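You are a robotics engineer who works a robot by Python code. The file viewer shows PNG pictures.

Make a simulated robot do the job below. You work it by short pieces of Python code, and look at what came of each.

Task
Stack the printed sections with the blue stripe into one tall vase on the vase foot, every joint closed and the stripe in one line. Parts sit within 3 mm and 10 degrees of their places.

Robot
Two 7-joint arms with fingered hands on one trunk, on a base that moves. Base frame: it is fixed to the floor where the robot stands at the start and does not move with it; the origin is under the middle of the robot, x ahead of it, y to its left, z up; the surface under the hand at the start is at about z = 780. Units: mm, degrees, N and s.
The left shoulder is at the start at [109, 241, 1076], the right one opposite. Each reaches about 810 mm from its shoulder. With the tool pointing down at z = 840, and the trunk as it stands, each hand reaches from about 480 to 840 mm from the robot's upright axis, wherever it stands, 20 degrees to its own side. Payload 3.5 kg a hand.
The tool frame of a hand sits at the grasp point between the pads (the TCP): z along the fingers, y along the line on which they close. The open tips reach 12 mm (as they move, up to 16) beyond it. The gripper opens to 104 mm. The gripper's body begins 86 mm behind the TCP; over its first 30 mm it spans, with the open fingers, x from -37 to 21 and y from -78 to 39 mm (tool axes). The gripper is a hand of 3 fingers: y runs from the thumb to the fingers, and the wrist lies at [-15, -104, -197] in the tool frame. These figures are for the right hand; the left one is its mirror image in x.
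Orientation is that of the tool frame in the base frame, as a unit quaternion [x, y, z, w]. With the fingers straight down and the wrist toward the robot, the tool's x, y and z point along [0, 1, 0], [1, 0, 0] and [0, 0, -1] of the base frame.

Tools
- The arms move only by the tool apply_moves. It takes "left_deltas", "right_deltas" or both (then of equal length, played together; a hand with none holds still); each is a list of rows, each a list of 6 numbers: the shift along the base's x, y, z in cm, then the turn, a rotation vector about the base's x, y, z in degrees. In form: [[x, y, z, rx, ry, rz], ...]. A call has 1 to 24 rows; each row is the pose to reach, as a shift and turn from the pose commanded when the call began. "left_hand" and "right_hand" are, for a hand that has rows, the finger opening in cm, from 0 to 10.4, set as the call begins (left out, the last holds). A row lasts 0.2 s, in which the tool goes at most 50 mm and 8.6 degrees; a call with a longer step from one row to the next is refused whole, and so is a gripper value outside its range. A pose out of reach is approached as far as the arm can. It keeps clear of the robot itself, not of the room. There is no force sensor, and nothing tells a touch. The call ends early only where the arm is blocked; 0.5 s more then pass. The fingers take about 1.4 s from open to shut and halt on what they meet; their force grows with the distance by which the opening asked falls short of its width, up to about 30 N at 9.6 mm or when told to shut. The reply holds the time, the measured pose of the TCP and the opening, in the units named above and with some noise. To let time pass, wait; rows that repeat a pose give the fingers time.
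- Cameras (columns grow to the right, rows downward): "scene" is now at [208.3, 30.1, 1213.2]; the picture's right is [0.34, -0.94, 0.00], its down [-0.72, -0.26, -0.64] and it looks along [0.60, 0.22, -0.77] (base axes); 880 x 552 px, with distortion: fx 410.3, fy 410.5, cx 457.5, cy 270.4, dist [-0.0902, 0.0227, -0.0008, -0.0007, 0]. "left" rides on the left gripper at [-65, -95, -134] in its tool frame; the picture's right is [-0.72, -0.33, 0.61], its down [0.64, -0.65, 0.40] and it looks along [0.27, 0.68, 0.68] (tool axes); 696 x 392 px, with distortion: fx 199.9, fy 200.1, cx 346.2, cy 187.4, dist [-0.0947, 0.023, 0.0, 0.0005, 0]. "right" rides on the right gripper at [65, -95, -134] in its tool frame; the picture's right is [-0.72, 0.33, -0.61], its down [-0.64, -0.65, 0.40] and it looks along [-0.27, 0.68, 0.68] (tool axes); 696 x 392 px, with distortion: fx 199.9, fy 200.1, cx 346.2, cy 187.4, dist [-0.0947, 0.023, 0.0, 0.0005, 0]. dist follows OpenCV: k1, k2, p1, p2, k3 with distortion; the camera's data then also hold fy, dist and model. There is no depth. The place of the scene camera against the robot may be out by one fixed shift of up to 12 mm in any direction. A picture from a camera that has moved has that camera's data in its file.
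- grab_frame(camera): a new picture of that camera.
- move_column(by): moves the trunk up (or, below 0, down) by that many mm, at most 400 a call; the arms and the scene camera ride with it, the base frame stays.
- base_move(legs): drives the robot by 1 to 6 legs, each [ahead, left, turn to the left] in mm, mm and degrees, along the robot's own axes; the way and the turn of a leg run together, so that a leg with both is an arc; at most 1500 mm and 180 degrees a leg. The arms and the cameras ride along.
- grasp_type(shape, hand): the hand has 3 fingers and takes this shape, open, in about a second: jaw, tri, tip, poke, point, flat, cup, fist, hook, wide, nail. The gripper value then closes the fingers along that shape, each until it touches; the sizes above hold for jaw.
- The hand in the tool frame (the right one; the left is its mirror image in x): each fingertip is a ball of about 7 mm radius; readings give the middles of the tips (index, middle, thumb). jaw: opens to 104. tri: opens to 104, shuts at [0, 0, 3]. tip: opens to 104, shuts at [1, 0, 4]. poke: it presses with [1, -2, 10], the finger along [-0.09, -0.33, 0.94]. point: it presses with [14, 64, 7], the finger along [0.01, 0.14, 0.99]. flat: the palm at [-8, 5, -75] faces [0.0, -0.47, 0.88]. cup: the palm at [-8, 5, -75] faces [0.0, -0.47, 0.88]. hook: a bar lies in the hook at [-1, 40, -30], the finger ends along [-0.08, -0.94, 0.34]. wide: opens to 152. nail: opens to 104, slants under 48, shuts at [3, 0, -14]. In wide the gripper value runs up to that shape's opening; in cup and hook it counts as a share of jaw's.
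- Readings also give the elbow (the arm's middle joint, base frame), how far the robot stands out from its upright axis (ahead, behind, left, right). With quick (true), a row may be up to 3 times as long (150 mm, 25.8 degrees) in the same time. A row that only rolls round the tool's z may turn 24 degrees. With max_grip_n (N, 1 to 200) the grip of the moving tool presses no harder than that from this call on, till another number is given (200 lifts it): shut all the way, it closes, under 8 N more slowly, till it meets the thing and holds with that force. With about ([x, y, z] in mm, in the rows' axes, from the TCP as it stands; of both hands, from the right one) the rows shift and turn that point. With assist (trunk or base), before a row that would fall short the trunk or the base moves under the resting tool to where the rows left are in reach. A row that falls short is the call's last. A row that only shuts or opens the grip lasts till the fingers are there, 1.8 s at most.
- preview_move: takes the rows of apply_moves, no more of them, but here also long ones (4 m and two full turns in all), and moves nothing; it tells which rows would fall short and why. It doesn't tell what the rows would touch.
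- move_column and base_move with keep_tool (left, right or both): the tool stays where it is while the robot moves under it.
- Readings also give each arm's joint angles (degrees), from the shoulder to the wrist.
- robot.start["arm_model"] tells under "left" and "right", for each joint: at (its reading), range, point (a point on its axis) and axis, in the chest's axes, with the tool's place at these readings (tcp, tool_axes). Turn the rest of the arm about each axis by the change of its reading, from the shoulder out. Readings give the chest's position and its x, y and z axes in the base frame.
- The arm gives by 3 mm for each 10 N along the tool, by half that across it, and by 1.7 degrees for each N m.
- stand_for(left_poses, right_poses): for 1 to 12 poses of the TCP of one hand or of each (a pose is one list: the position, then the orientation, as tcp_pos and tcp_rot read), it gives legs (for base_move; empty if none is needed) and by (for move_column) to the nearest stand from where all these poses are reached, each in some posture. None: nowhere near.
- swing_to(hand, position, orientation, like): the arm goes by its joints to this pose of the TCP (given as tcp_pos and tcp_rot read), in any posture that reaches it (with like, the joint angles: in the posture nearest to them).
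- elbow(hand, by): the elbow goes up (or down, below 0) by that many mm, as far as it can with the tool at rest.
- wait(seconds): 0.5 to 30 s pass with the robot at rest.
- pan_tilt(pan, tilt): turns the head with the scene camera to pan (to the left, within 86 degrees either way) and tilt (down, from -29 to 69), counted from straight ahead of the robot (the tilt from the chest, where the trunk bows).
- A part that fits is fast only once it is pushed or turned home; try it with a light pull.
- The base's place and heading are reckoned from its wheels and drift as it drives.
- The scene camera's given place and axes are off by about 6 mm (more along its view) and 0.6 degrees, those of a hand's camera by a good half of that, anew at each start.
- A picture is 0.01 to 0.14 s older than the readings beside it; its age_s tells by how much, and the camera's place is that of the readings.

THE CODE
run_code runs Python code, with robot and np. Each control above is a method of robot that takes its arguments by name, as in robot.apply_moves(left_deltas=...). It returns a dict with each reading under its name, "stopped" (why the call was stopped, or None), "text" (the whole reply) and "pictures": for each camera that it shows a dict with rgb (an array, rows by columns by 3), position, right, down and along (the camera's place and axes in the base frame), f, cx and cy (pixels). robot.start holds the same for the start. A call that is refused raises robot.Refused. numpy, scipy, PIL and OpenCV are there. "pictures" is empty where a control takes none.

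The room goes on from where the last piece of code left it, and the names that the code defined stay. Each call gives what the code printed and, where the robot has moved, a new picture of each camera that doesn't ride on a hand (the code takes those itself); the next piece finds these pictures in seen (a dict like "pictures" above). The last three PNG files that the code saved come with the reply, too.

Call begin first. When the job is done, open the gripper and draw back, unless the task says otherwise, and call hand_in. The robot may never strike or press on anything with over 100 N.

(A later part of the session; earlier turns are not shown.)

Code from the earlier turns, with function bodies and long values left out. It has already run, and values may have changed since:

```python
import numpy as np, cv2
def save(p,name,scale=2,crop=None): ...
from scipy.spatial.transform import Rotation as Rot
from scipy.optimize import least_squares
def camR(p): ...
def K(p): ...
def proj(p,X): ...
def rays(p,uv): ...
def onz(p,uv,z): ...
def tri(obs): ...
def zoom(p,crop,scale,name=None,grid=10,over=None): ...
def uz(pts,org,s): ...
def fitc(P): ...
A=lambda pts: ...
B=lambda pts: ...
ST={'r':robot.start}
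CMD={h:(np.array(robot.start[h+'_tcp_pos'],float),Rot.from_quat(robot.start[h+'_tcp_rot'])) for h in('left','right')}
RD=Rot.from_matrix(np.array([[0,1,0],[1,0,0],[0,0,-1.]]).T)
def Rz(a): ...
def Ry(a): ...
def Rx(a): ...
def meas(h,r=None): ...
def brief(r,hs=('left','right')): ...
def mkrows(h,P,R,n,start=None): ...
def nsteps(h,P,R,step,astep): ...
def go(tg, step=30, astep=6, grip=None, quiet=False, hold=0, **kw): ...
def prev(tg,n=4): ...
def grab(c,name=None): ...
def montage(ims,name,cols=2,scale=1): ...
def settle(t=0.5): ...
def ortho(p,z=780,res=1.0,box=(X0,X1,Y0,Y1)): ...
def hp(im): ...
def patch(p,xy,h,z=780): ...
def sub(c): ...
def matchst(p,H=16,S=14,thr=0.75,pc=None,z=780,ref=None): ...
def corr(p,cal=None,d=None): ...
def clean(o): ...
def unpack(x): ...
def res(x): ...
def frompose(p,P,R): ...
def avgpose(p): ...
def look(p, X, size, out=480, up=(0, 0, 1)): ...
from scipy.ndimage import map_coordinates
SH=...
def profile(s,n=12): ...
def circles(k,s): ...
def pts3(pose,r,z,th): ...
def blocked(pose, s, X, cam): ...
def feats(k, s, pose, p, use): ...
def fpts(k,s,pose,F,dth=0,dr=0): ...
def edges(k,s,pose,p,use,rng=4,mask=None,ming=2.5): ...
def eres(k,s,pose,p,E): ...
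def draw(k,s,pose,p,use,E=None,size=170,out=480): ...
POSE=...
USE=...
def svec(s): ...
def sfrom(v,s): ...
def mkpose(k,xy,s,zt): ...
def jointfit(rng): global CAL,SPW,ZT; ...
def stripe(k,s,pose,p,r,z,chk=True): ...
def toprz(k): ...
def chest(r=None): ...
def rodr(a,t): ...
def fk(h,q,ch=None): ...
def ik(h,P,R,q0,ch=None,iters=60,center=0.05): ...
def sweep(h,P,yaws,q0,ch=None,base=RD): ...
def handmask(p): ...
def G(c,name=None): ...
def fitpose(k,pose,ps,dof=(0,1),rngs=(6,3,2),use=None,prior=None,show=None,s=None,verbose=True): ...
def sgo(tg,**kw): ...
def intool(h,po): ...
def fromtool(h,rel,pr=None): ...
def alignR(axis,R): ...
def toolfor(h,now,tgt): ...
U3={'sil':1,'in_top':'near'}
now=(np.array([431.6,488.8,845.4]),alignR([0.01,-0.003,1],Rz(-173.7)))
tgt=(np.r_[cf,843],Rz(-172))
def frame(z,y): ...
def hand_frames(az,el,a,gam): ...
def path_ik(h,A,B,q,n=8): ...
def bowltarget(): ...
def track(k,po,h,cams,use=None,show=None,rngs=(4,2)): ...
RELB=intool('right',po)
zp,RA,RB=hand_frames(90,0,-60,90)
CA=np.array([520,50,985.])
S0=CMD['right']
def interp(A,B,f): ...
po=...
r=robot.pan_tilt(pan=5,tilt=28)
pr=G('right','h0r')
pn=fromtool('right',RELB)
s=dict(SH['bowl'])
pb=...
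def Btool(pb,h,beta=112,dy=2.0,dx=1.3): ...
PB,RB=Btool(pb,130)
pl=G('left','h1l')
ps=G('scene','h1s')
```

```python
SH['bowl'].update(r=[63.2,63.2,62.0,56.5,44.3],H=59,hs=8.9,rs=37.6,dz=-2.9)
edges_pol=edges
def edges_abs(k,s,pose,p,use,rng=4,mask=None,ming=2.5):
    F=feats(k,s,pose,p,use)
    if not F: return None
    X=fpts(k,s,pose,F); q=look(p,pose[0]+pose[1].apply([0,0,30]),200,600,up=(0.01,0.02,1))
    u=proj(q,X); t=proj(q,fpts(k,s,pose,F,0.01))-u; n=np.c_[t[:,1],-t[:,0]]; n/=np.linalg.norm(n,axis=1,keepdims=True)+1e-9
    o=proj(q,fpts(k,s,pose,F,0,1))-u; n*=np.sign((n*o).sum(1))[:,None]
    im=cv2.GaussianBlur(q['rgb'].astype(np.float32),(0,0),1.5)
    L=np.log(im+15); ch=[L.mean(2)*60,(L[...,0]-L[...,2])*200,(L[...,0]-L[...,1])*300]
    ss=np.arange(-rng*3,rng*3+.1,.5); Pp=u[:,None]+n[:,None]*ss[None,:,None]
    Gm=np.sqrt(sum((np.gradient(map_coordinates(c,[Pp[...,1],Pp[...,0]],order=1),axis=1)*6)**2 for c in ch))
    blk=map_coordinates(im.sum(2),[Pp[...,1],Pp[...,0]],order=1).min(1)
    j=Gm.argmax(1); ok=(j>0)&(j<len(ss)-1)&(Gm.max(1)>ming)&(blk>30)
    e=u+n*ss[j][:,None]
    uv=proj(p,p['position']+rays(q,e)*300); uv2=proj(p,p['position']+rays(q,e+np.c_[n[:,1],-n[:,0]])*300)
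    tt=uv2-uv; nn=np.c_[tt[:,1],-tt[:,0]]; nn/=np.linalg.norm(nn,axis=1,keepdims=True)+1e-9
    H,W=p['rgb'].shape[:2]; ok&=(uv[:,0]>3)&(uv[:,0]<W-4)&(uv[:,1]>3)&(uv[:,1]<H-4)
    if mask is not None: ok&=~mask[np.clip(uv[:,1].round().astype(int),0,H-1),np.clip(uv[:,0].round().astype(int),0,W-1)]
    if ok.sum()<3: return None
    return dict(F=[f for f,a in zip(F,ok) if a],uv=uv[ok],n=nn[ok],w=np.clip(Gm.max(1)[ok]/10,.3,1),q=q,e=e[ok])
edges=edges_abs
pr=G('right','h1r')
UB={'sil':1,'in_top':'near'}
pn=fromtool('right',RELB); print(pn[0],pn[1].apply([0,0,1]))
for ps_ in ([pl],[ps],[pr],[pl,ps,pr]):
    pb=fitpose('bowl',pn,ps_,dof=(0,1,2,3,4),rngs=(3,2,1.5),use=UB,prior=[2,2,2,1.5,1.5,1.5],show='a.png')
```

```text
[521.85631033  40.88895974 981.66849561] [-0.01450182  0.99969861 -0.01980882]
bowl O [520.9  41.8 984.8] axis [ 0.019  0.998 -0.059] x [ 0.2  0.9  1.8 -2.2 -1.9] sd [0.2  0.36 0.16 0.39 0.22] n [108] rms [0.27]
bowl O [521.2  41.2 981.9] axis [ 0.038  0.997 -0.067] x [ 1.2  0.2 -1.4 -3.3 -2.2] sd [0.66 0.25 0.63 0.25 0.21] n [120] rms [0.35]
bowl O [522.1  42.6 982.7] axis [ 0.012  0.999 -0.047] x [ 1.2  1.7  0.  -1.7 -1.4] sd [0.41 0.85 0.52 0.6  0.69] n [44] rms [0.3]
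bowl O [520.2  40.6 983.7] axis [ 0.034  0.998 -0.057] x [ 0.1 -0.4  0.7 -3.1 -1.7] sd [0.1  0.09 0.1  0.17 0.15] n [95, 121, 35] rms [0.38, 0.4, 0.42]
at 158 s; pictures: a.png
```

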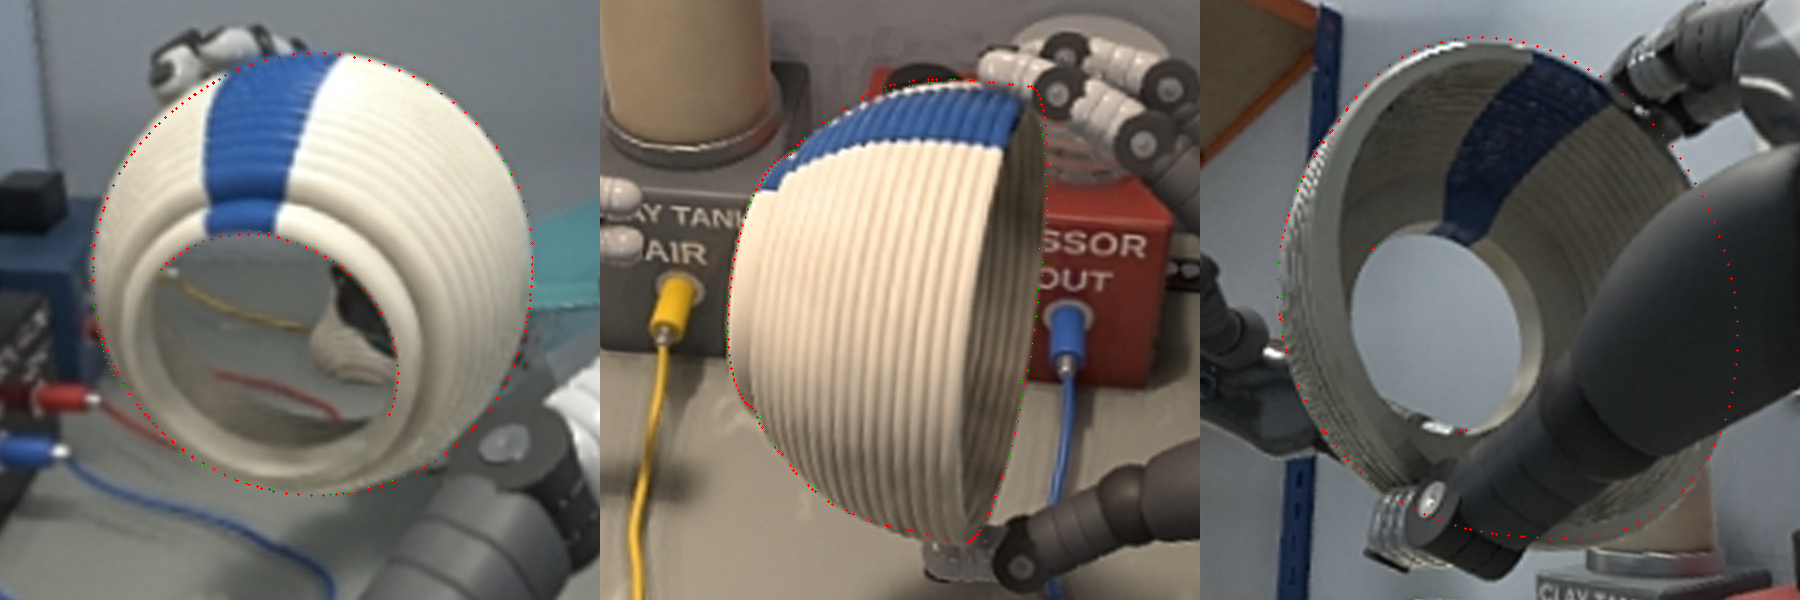

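```python
def shift_in(p0,p1,box):
    a=p0['rgb'][box[1]:box[3],box[0]:box[2]].astype(np.float32).mean(2); b=p1['rgb'][box[1]-8:box[3]+8,box[0]-8:box[2]+8].astype(np.float32).mean(2)
    s=sub(cv2.matchTemplate(b,a,cv2.TM_CCOEFF_NORMED)); return None if s is None else np.round([s[1]-8,s[0]-8,s[2]],2)
pH=(np.array([520.4,40.8,984.0]),alignR([0.03,0.998,-0.057],pn[1]))
print('stripe',stripe('bowl',SH['bowl'],pH,pl,57,43),stripe('bowl',SH['bowl'],pH,pl,35.5,67.7))
ps0=G('scene'); pr0=G('right')
c=proj(ps0,pH[0]+pH[1].apply([62,0,10]))[0].astype(int); box=(c[0]-14,c[1]-10,c[0]+14,c[1]+18)
for h in (75,48,35,28,23):
    sgo({'left':Btool(pH,h)},step=10 if h>40 else 3,quiet=True); settle()
    ps=G('scene'); pl=G('left'); pr=G('right')
    sh=shift_in(ps0,ps,box)
    po=fitpose('bowl',pH,[pl,ps],dof=(0,1,2,3,4),rngs=(3,2,1.5),use=UB,prior=[2,2,2,1.5,1.5,1.5],verbose=False)
    rel=intool('left',po); print(h,'scene shift',sh,po[0].round(1),po[1].apply([0,0,1]).round(3),'in left tool',rel[0].round(1),rel[1].apply([0,0,1]).round(3),ST['r']['left_fingertips'],ST['r']['right_gripper_width'])
    if sh is None or np.hypot(*sh[:2])>1.5: break
montage([draw('bowl',SH['bowl'],po,q,UB,size=220,out=640) for q in (pl,ps,pr)],'a.png',3)
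```

```text
stripe (22.6, 26.9, -0.6) (23.0, 27.3, 359.3)
75 scene shift [-0.3   0.15  0.98] [519.9  40.2 984.1] [ 0.041  0.998 -0.052] in left tool [ 1.9  2.5 76. ] [-0.008  0.005 -1.   ] [[-6.0, 82.8, -14.3], [11.0, 82.6, -13.5], [-0.8, -83.9, -14.8]] 122.5
48 scene shift [-0.33  0.18  0.97] [520.1  40.2 983.6] [ 0.04   0.998 -0.051] in left tool [ 2.9  0.7 49.3] [-0.007  0.005 -1.   ] [[-6.0, 82.8, -14.3], [11.0, 82.6, -13.5], [-0.8, -83.9, -14.8]] 122.5
35 scene shift [-0.26  0.14  0.98] [519.9  40.1 984.5] [ 0.031  0.998 -0.053] in left tool [ 1.2  1.1 34.6] [-0.002 -0.002 -1.   ] [[-6.0, 82.8, -14.3], [11.0, 82.6, -13.5], [-0.8, -83.9, -14.8]] 122.5
28 scene shift [-0.26  0.14  0.98] [520.1  40.  984. ] [ 0.031  0.998 -0.052] in left tool [ 1.7  2.4 28.5] [-0.004 -0.002 -1.   ] [[-6.0, 82.8, -14.3], [11.0, 82.6, -13.5], [-0.8, -83.9, -14.8]] 122.5
23 scene shift [-0.28  0.15  0.98] [520.1  40.1 983.8] [ 0.032  0.998 -0.051] in left tool [ 2.9  1.2 23.2] [-0.007 -0.002 -1.   ] [[-6.0, 82.8, -14.3], [11.0, 82.6, -13.5], [-0.8, -83.9, -14.8]] 122.5
at 167 s; pictures: scene, a.png
```

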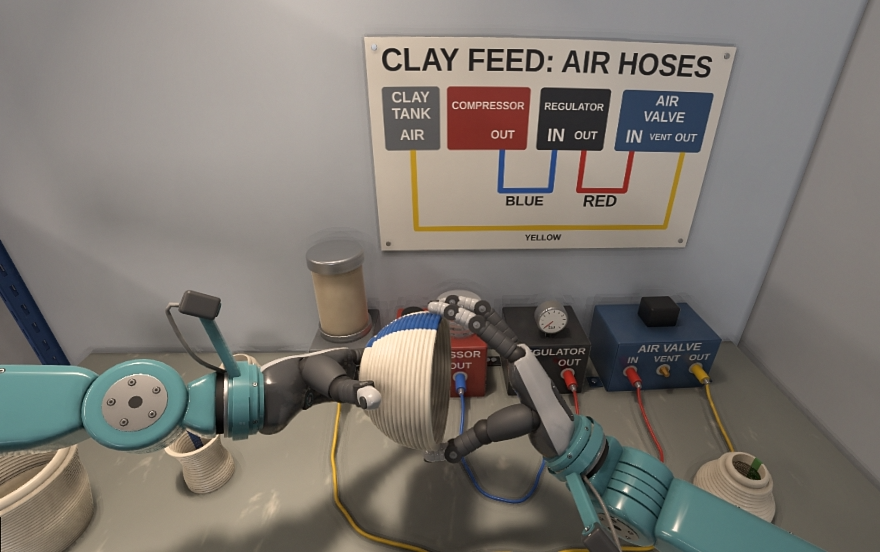

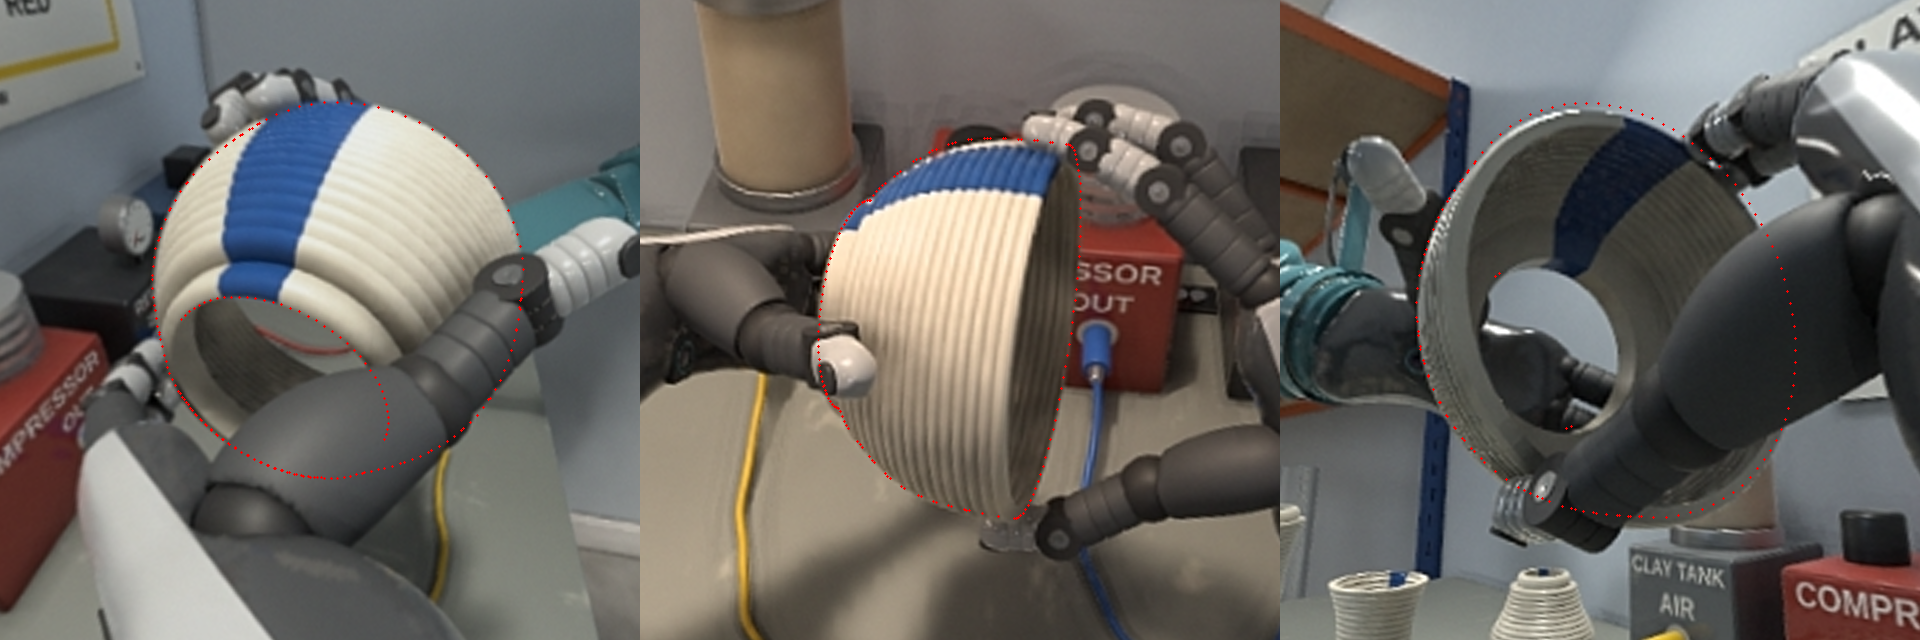

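```python
go({'left':Btool(pH,23,dy=1.0,dx=0.5)},grip={'left':133},quiet=True); settle(); print(shift_in(ps0,G('scene'),box),ST['r']['left_fingertips'])
go({'left':Btool(pH,20,dy=1.0,dx=0.5)},step=1.5,quiet=True); settle(); sh=shift_in(ps0,G('scene'),box); print(sh,ST['r']['left_fingertips'])
go({'left':(None,None)},grip={'left':100},max_grip_n=20); settle(1)
ps=G('scene'); pl=G('left'); pr=G('right')
po=fitpose('bowl',pH,[pl,ps],dof=(0,1,2,3,4),rngs=(3,2,1.5),use=UB,prior=[2,2,2,1.5,1.5,1.5],verbose=False)
rel=intool('left',po); print('scene shift',shift_in(ps0,ps,box),po[0].round(1),po[1].apply([0,0,1]).round(3),'in left tool',rel[0].round(1),rel[1].apply([0,0,1]).round(3),ST['r']['left_fingertips'],ST['r']['left_gripper_width'],ST['r']['right_gripper_width'],ST['r']['right_fingertips'])
montage([draw('bowl',SH['bowl'],po,q,UB,size=220,out=640) for q in (pl,ps,pr)],'a.png',3)
```

```text
[-0.41  0.21  0.96] [[-7.2, 71.4, -5.7], [10.9, 73.0, -5.5], [-0.2, -73.7, -6.7]]
[-0.62  0.22  0.97] [[-6.4, 72.6, -6.4], [11.6, 74.3, -4.6], [-0.2, -73.7, -6.7]]
left pos [522.4  63.2 983.3] err [ 2.   2.4 -0.5] roterr [0.  0.1 0.2] w 117.5 q [113.9, 59.1, -116.5, 122.1, 134.8, 4.8, 67.4] elb [285.2, 485.5, 1097.0]
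scene shift [ 0.68 -0.    0.98] [518.7  38.8 984.9] [ 0.036  0.998 -0.054] in left tool [ 1.3 -2.9 24.6] [-0.005  0.008 -1.   ] [[-6.1, 64.6, -1.0], [10.5, 64.5, 0.4], [0.2, -67.5, -2.6]] 117.5 122.2 [[6.4, 68.1, -2.8], [-11.1, 66.9, -1.1], [0.3, -68.3, -4.2]]
at 171 s; pictures: scene, a.png
```

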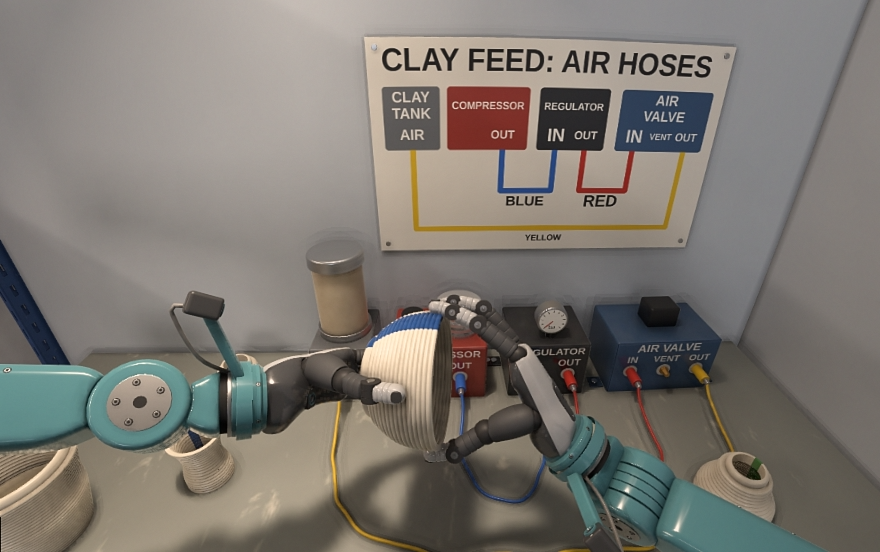

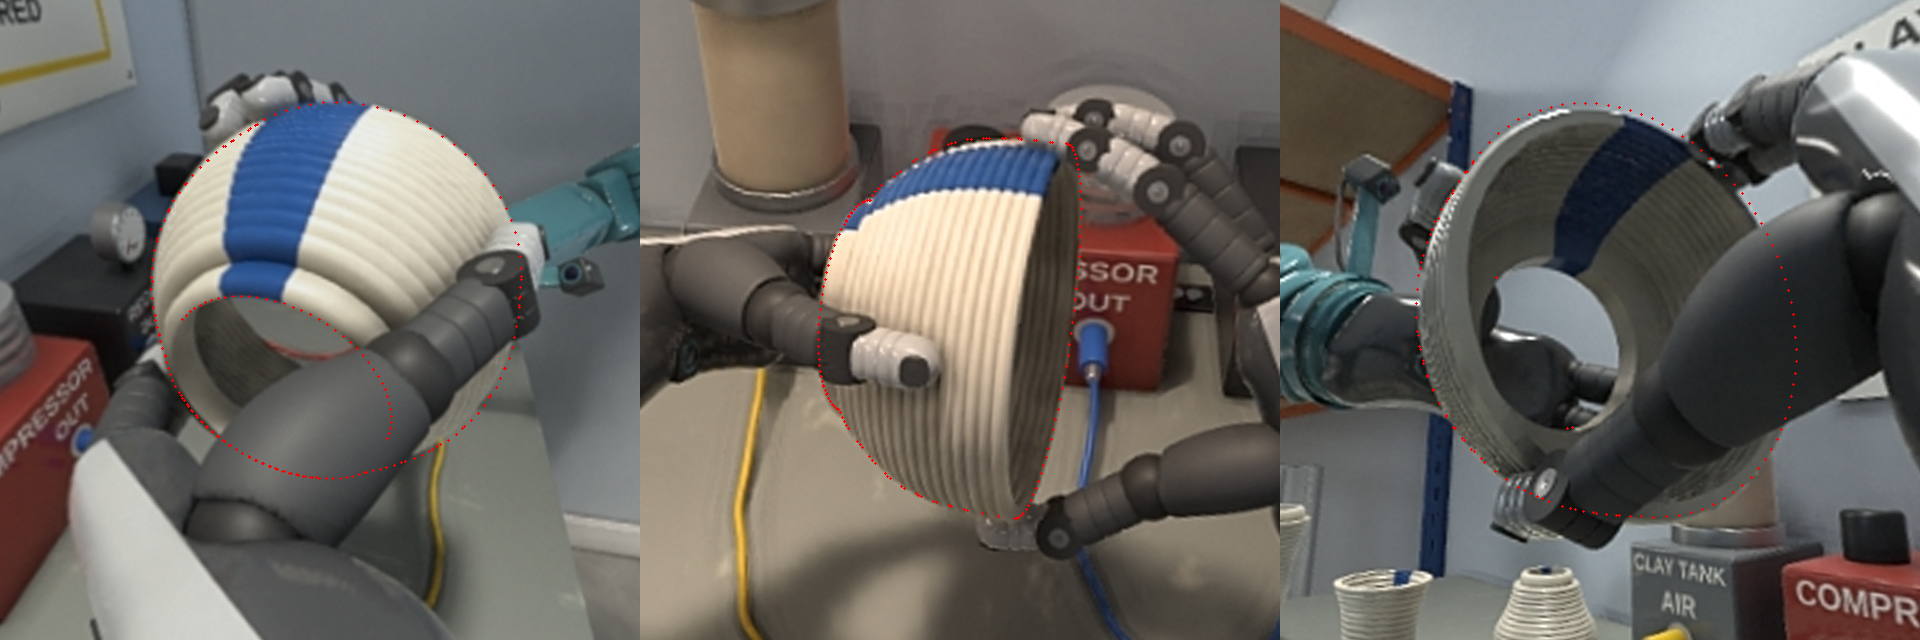

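```python
def trackL(po,cams=('left','scene'),show=None,k='bowl',use=None,prior=[3,3,3,2,2,2],rngs=(4,2,1.5)):
    ps=[G(c) for c in cams]; po=fitpose(k,po,ps,dof=(0,1,2,3,4),rngs=rngs,use=use or UB,prior=prior,verbose=False,show=show); rel=intool('left',po); r=ST['r']
    print('t',r['t'],'O',po[0].round(1),'ax',po[1].apply([0,0,1]).round(3),'| tool',rel[0].round(1),rel[1].apply([0,0,1]).round(3),'w',r['left_gripper_width'],r['left_fingertips'])
    return po,ps
P,R=CMD['left']
for d in (4,8):
    r=go({'left':(P+R.apply([0,1.5,-d]),None)},step=1.5); r=settle(1.5); brief(r,('right',)); print(r['right_fingertips'])
    po,_=trackL(po)
r=go({'left':(P+R.apply([0,1.5,-4]),None)},step=1.5); settle()
po,_=trackL(po,show='a.png')
```

```text
left pos [522.9  65.4 982.9] err [1.1 0.7 0.1] roterr [ 0.1  0.1 -0. ] w 116.9 q [112.9, 59.5, -115.4, 121.8, 134.3, 4.0, 67.4] elb [280.6, 487.6, 1097.8]
right pos [519.   50.8 983.5] err [-1.   0.8 -1.5] roterr [-0.2  0.1 -0.2] w 122.2 q [60.4, 30.5, -67.8, 96.1, 34.9, 32.2, 57.5] elb [310.5, -368.8, 902.7]
[[6.4, 68.1, -2.8], [-11.1, 66.9, -1.1], [-0.1, -69.8, -4.9]]
t 173.7 O [519.3  40.4 983.9] ax [ 0.038  0.998 -0.053] | tool [ 1.6 -2.3 25.4] [-0.007  0.006 -1.   ] w 116.8 [[-7.0, 64.4, -0.3], [9.2, 64.4, 0.7], [0.2, -67.5, -2.6]]
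left pos [522.7  67.7 981.7] err [ 0.8 -1.  -0.9] roterr [ 0.2  0.1 -0.2] w 117.0 q [111.9, 60.2, -114.1, 121.7, 133.6, 3.0, 67.5] elb [278.4, 485.5, 1093.8]
right pos [518.4  52.5 983.8] err [-1.6  2.5 -1.2] roterr [-0.3  0.1  0. ] w 122.1 q [60.4, 30.2, -67.9, 96.0, 34.9, 32.1, 57.4] elb [311.8, -369.9, 898.8]
[[5.5, 68.0, -1.7], [-11.1, 66.9, -1.1], [-0.1, -69.8, -4.9]]
t 176.0 O [519.1  42.8 983.1] ax [ 0.036  0.998 -0.058] | tool [ 1.3 -2.5 25.1] [ 0.002  0.004 -1.   ] w 117.5 [[-7.0, 64.4, -0.3], [9.2, 64.4, 0.7], [0.1, -66.9, -1.9]]
left pos [522.5  65.2 982.8] err [ 0.7  0.5 -0. ] roterr [0.1 0.1 0.1] w 117.6 q [112.6, 59.6, -115.1, 121.7, 134.0, 3.8, 67.5] elb [280.0, 487.9, 1097.7]
t 177.4 O [519.2  40.5 984. ] ax [ 0.032  0.998 -0.054] | tool [ 1.3 -2.1 24.7] [-0.002  0.002 -1.   ] w 117.6 [[-5.6, 65.0, -0.7], [9.2, 64.4, 0.7], [0.1, -66.9, -1.9]]
at 177 s; pictures: scene, a.png
```

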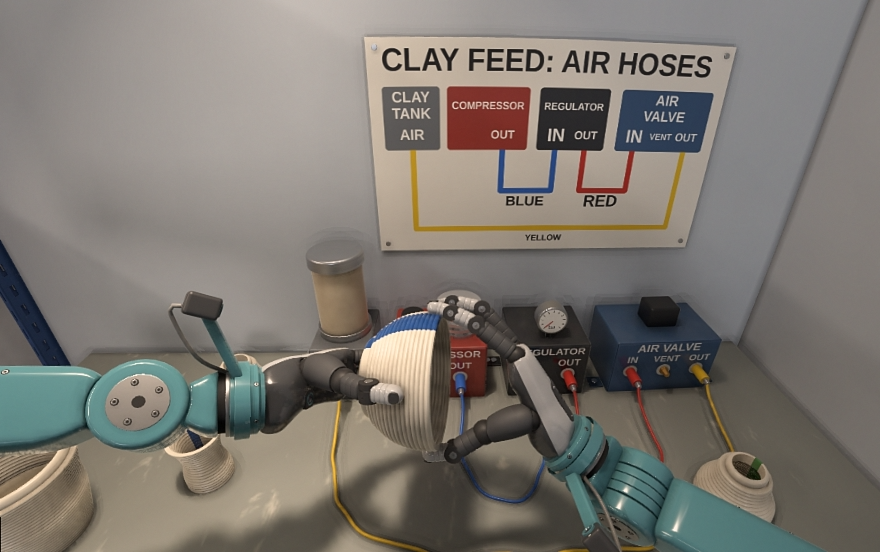

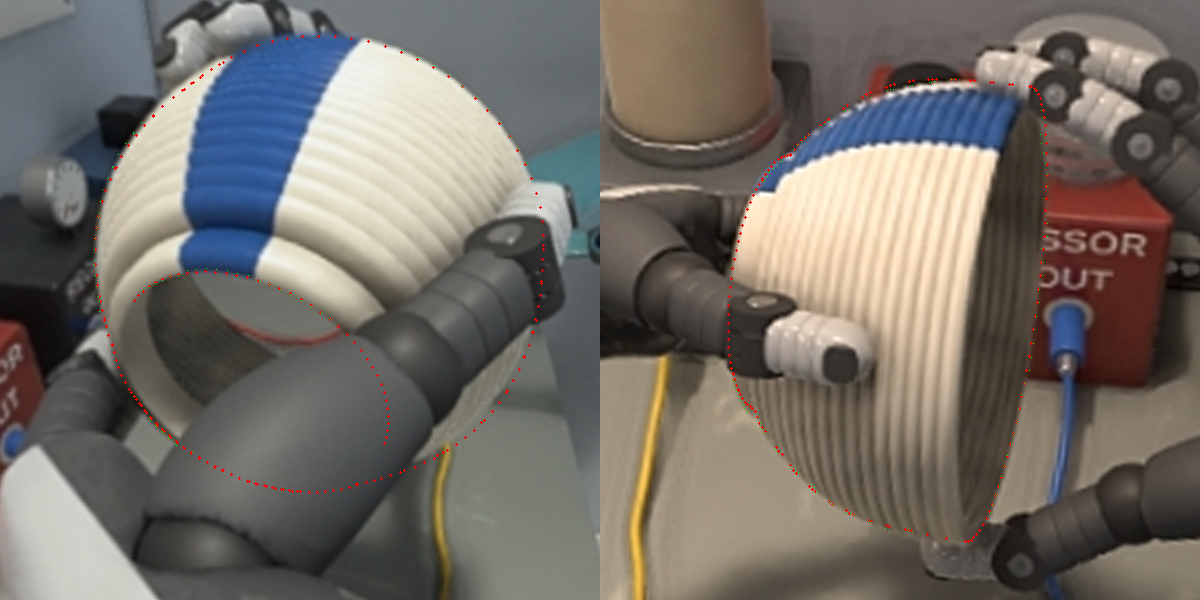

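```python
go({'right':(None,None)},grip={'right':131}); settle(1)
po,_=trackL(po)
settle(2); po,_=trackL(po)
rel=intool('left',po)
if abs(rel[0][2]-25)<2.5:
    go({'right':(None,None)},grip={'right':148},quiet=True); settle()
    sgo({'right':(CMD['right'][0]+[0,-70,10],None)},step=10); settle()
    po,ps_=trackL(po,cams=('left','scene','right'),show='a.png')
    RELB=intool('left',po); PL_REF=ps_[0]
```

```text
right pos [519.7  49.8 983.9] err [-0.3 -0.2 -1.1] roterr [-0.1  0.3 -0.1] w 131.0 q [60.3, 30.6, -67.8, 96.1, 35.0, 32.3, 57.6] elb [311.3, -371.7, 902.1]
t 179.7 O [518.8  40.5 984.7] ax [ 0.031  0.997 -0.072] | tool [ 1.3 -2.2 25. ] [ 0.014  0.008 -1.   ] w 116.6 [[-5.8, 64.6, -1.2], [11.5, 64.8, 0.5], [-0.7, -66.5, -2.9]]
t 181.7 O [519.1  40.4 985.1] ax [ 0.022  0.996 -0.084] | tool [ 1.5 -2.9 24. ] [ 0.029  0.006 -1.   ] w 116.6 [[-5.8, 64.6, -1.2], [11.3, 65.0, 0.8], [-0.5, -67.5, -1.5]]
right pos [520.3 -19.8 994.2] err [ 0.3  0.2 -0.8] roterr [-0.1  0.2  0. ] w 148.1 q [61.3, 41.9, -67.5, 100.0, 34.7, 37.5, 64.0] elb [292.6, -423.9, 929.2]
t 185.5 O [519.1  40.  984.4] ax [ 0.021  0.996 -0.086] | tool [ 1.8 -2.5 24.1] [ 0.03   0.006 -1.   ] w 116.1 [[-6.3, 66.2, -1.0], [12.3, 65.6, 1.5], [0.2, -67.2, -1.7]]
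at 186 s; pictures: scene, a.png
```

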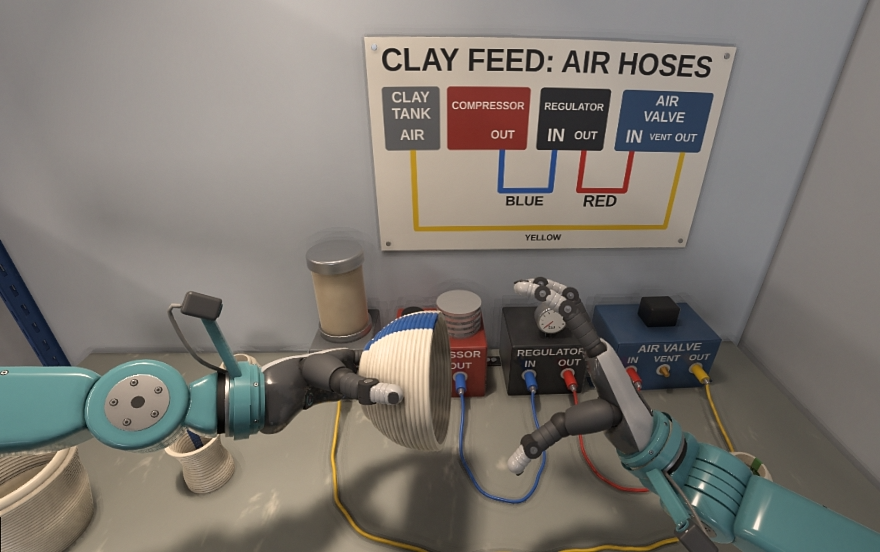

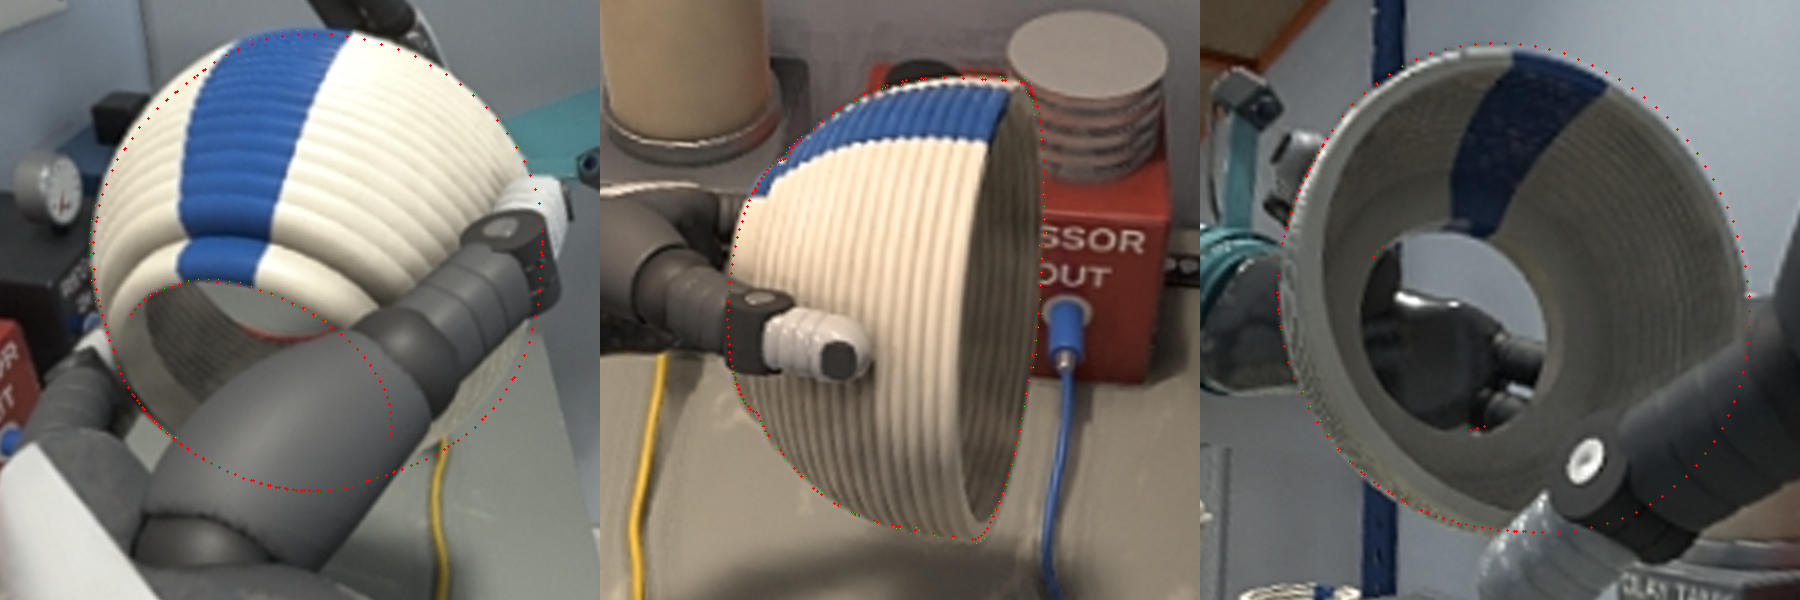

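```python
S0=CMD['left']; T=(np.array([490,170,930.]),Rz(-60)*RD)
for f in (0.5,1.0):
    sgo({'left':interp(S0,T,f)},step=12,astep=3); settle()
    if f==1: r=robot.pan_tilt(pan=25,tilt=35); ST['r']=r
    po,ps_=trackL(fromtool('left',RELB),cams=('left','scene','right'),show='a.png')
RELB=intool('left',po)
```

```text
left pos [506.4 117.5 956.6] err [0.5 0.1 0.2] roterr [-0.2  0.1  0.2] w 116.0 q [105.2, 61.2, -92.2, 108.7, 123.8, -39.1, 23.9] elb [277.2, 489.8, 1084.4]
t 190.6 O [495.6 102.7 940.2] ax [0.387 0.68  0.623] | tool [ 1.  -2.5 24.6] [ 0.025  0.027 -0.999] w 116.0 [[-6.3, 66.2, -1.0], [11.3, 64.6, 1.4], [0.2, -67.2, -1.7]]
left pos [489.9 169.8 929.5] err [-0.1 -0.2 -0.5] roterr [-0.2 -0.1  0. ] w 116.0 q [117.1, 60.4, -96.1, 118.2, 99.9, -54.3, -3.0] elb [277.0, 486.4, 1113.8]
t 197.1 O [489.9 172.3 903.2] ax [0.041 0.019 0.999] | tool [ 1.1 -2.3 26.2] [ 0.044  0.008 -0.999] w 116.0 [[-6.3, 66.2, -1.0], [11.3, 64.6, 1.4], [0.2, -67.2, -1.7]]
at 197 s; pictures: scene, a.png
```

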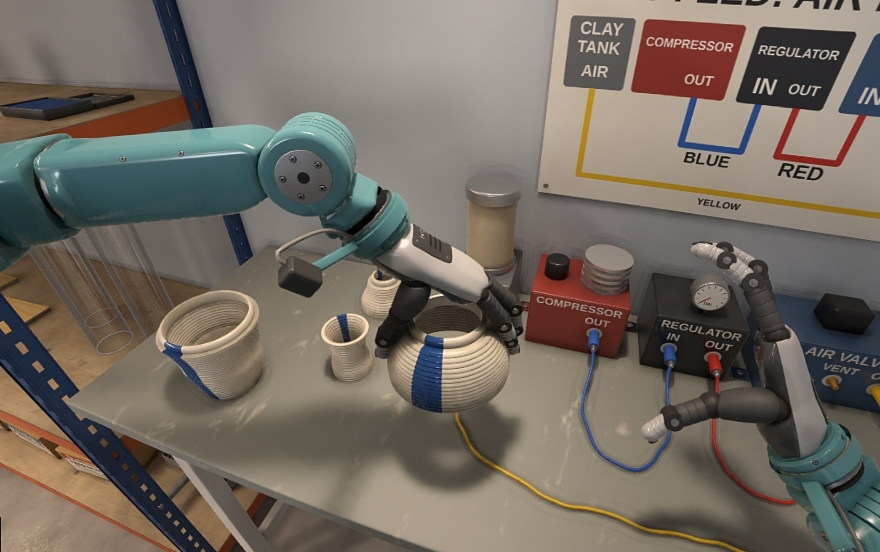

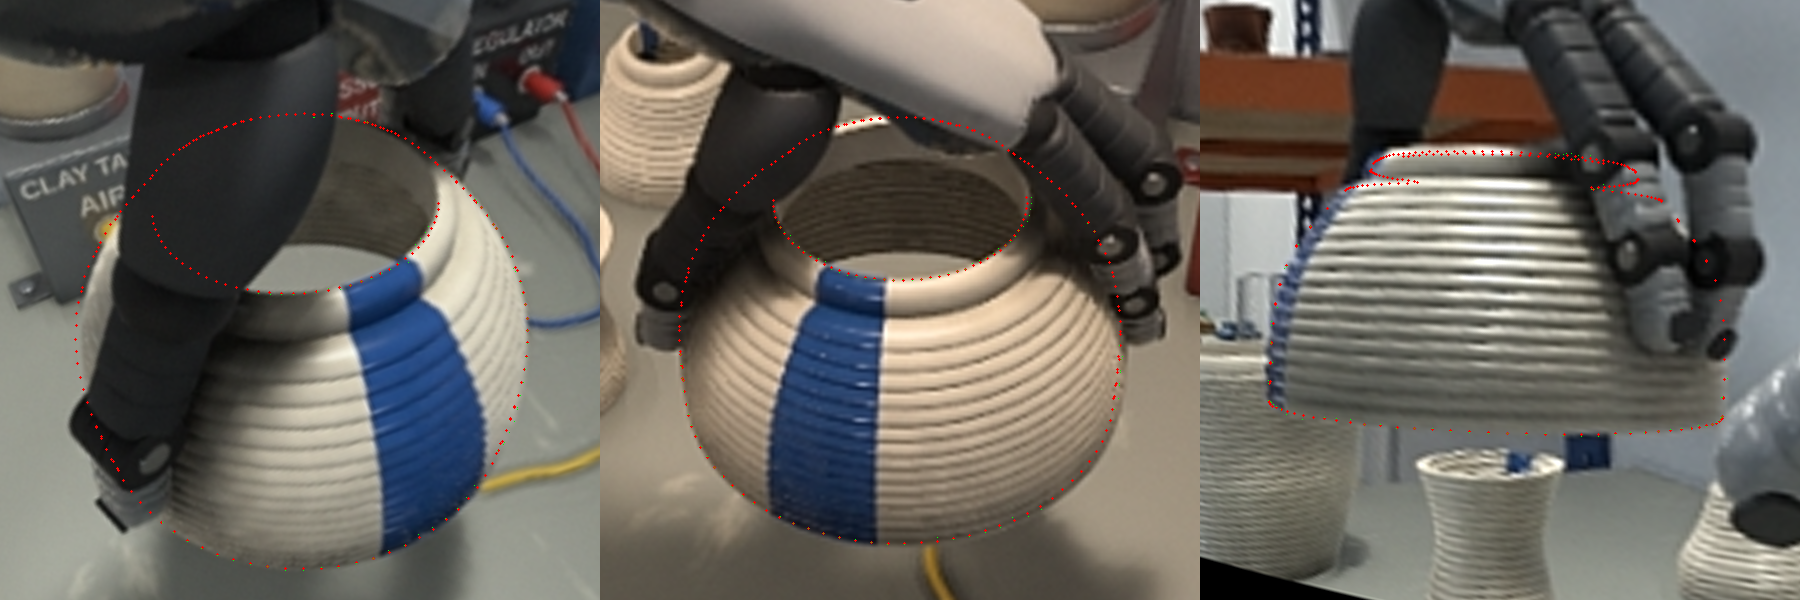

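```python
print('stripe',[stripe('bowl',SH['bowl'],po,p,57,43) for p in ps_[:2]])
cs=POSE['belly'][0][:2]
def place_cmd(O,az,rel=None):
    rel=rel or RELB; R=Rz(az)*rel[1].inv(); return np.array(O)-R.apply(rel[0]),R
sgo({'left':place_cmd((470,300,935),-172)},step=15,astep=3)
sgo({'left':place_cmd(np.r_[cs,930],-172)},step=15,astep=3)
sgo({'left':place_cmd(np.r_[cs,906],-172),},step=6,astep=3)
r=robot.pan_tilt(pan=55,tilt=32); ST['r']=r
try: sgo({'right':((510,200,985),None)},step=40)
except RuntimeError as e: print(e)
settle()
po,ps_=trackL(fromtool('left',RELB),cams=('left','scene','right'),show='a.png')
montage([draw('belly',SH['belly'],POSE['belly'],q,U3,size=200,out=600) for q in ps_],'b.png',3)
```

```text
stripe [(-174.0, 27.1, 358.2), (-172.5, 27.2, 359.7)]
left pos [469.1 297.1 959.6] err [-0.1  0.  -1.5] roterr [-0.3  0.  -0.4] w 116.0 q [117.4, 79.9, -89.3, 115.6, 111.7, -66.1, -25.9] elb [186.8, 533.3, 1096.8]
left pos [431.8 487.1 958.1] err [ 0.4 -0.3  2. ] roterr [-0.3  0.2 -0.4] w 115.3 q [112.9, 93.5, -84.1, 91.3, 121.6, -84.2, -60.5] elb [116.4, 541.6, 1086.9]
left pos [432.1 487.9 933.3] err [0.7 0.5 1.2] roterr [-0.3  0.2 -0.4] w 115.7 q [110.3, 94.5, -86.2, 92.2, 122.1, -80.3, -63.1] elb [111.8, 542.8, 1083.5]
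right pos [510.1 198.3 984.4] err [ 0.1 -1.7 -0.6] roterr [-0.1  0.2  0. ] w 148.1 q [59.3, 4.9, -66.6, 81.7, 32.0, 24.8, 48.5] elb [330.0, -241.2, 870.9]
t 208.1 O [432.1 488.6 905.3] ax [0.031 0.041 0.999] | tool [-0.8 -0.8 28.1] [ 0.086 -0.01  -0.996] w 115.8 [[-6.3, 66.2, -1.0], [10.2, 66.0, 0.5], [0.4, -66.2, -2.2]]
at 208 s; pictures: scene, a.png, b.png
```

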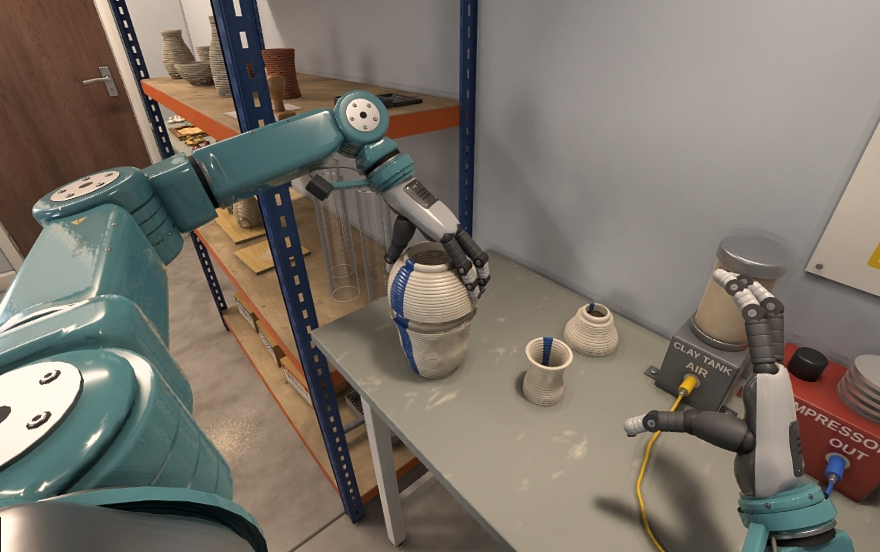

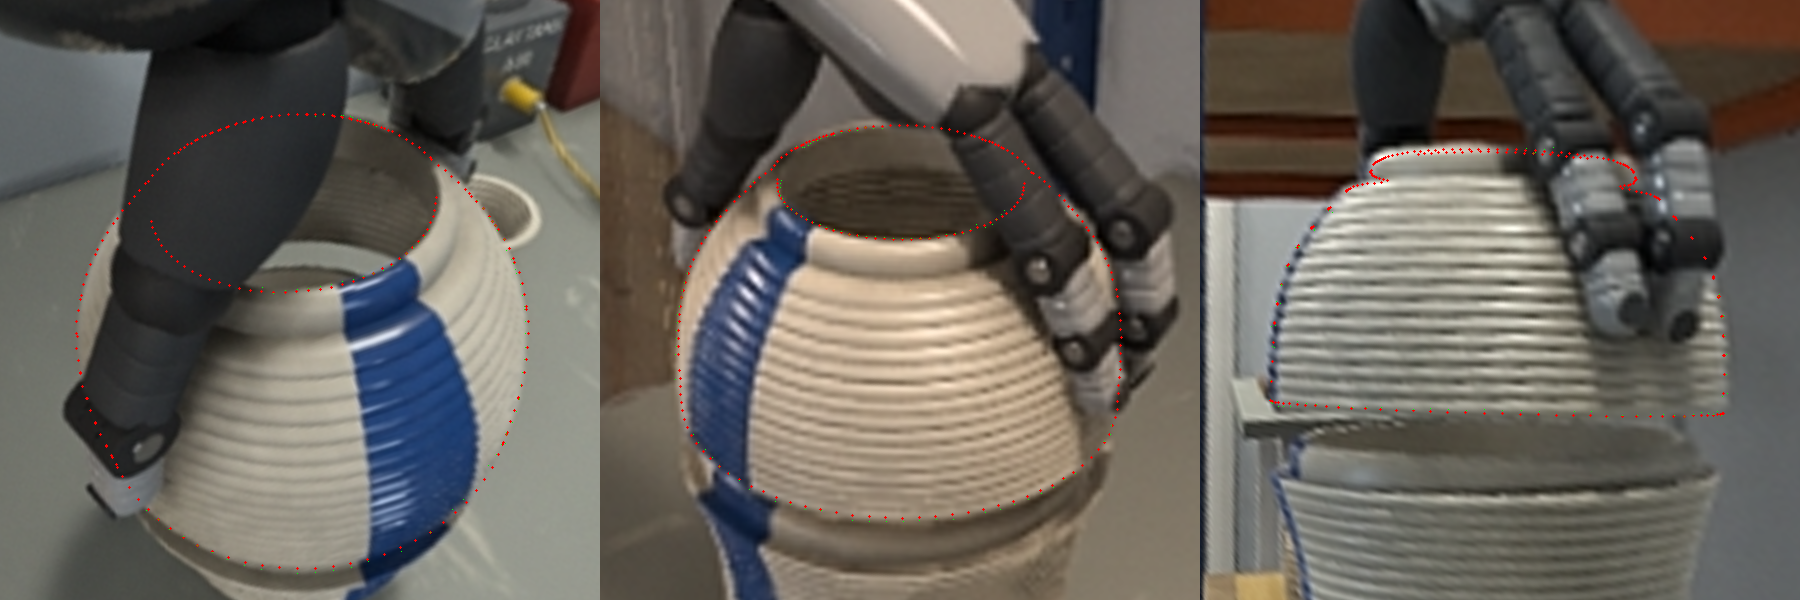

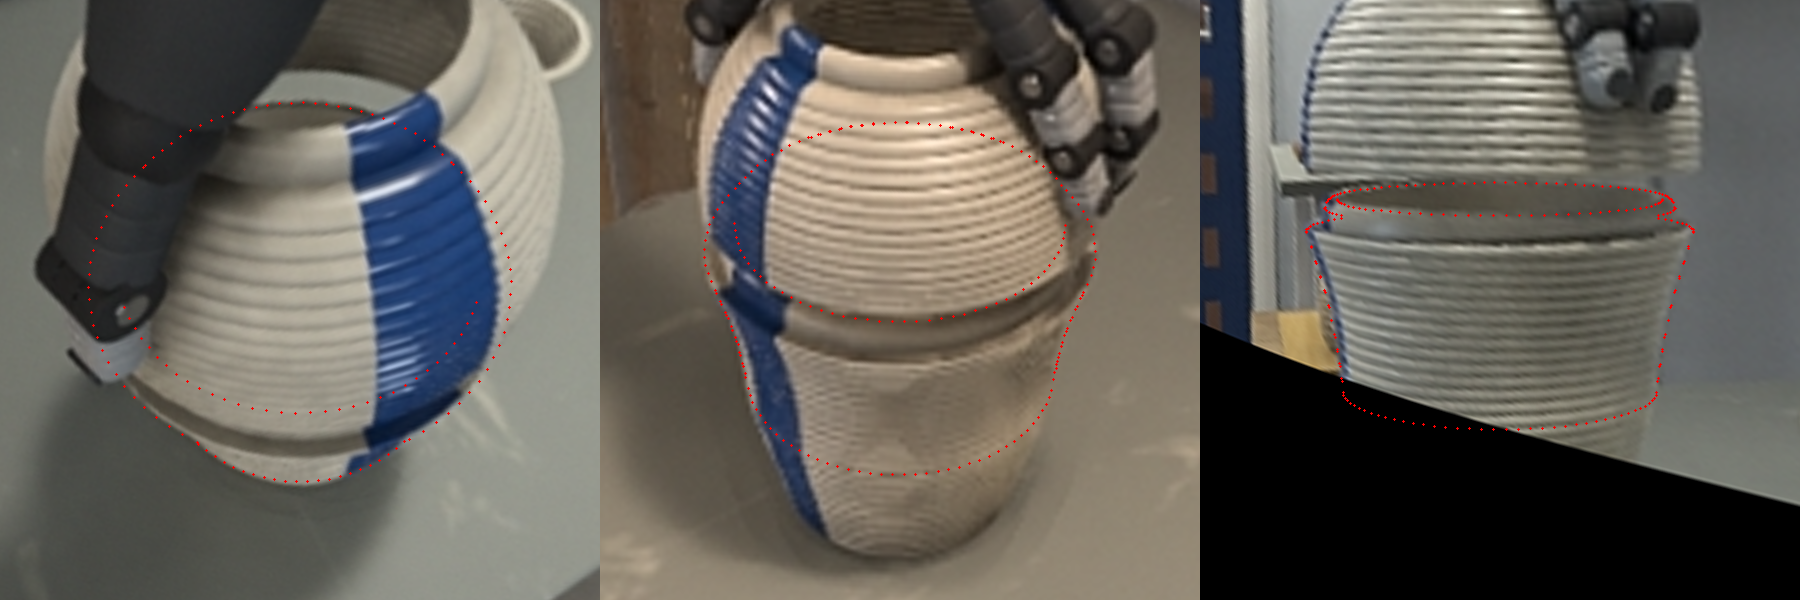

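```python
az=[stripe('bowl',SH['bowl'],po,p,57,43) for p in ps_[:2]]; print(az)
azm=np.mean([a[0] for a in az])
now=(po[0],alignR(po[1].apply([0,0,1]),Rz(azm)))
tgt=(np.r_[cs,899.5],Rz(-171.7))
go({'left':toolfor('left',now,tgt)},step=3,astep=1.5)
po,ps_=trackL(tgt,cams=('left','scene','right'),show='a.png')
print([stripe('bowl',SH['bowl'],po,p,57,43) for p in ps_[:2]])
```

```text
[(-174.4, 26.7, -2.0), None]
Traceback (most recent call last):
  File "code49", line 3, in <module>
    azm=np.mean([a[0] for a in az])
                 ~^^^
TypeError: 'NoneType' object is not subscriptable
at 208 s; pictures: none, as the robot has not moved
```

```python
print([stripe('bowl',SH['bowl'],po,p,62.5,20) for p in ps_[:2]])
now=(po[0],alignR(po[1].apply([0,0,1]),Rz(-173.5)))
tgt=(np.r_[cs,899.5],Rz(-171.7))
go({'left':toolfor('left',now,tgt)},step=3,astep=1.5)
po,ps_=trackL(tgt,cams=('left','scene','right'),show='a.png')
print([stripe('bowl',SH['bowl'],po,p,62.5,20) for p in ps_[:2]])
```

```text
[(-173.9, 28.1, -1.5), (94.3, 14.6, 266.6)]
left pos [431.8 487.9 926.8] err [ 1.1 -0.   0.6] roterr [ 0.3  0.2 -0.2] w 115.7 q [109.8, 96.5, -86.2, 96.5, 118.8, -76.5, -61.1] elb [102.5, 541.8, 1079.5]
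t 209.0 O [433.2 490.4 898.8] ax [ 0.003 -0.012  1.   ] | tool [ 0.  -0.9 28.1] [ 0.087 -0.007 -0.996] w 115.7 [[-6.3, 66.2, -1.0], [12.3, 65.9, 0.4], [-0.9, -66.1, -1.9]]
[(-170.9, 27.9, 0.8), (-172.4, 28.6, -0.7)]
at 209 s; pictures: scene, a.png
```

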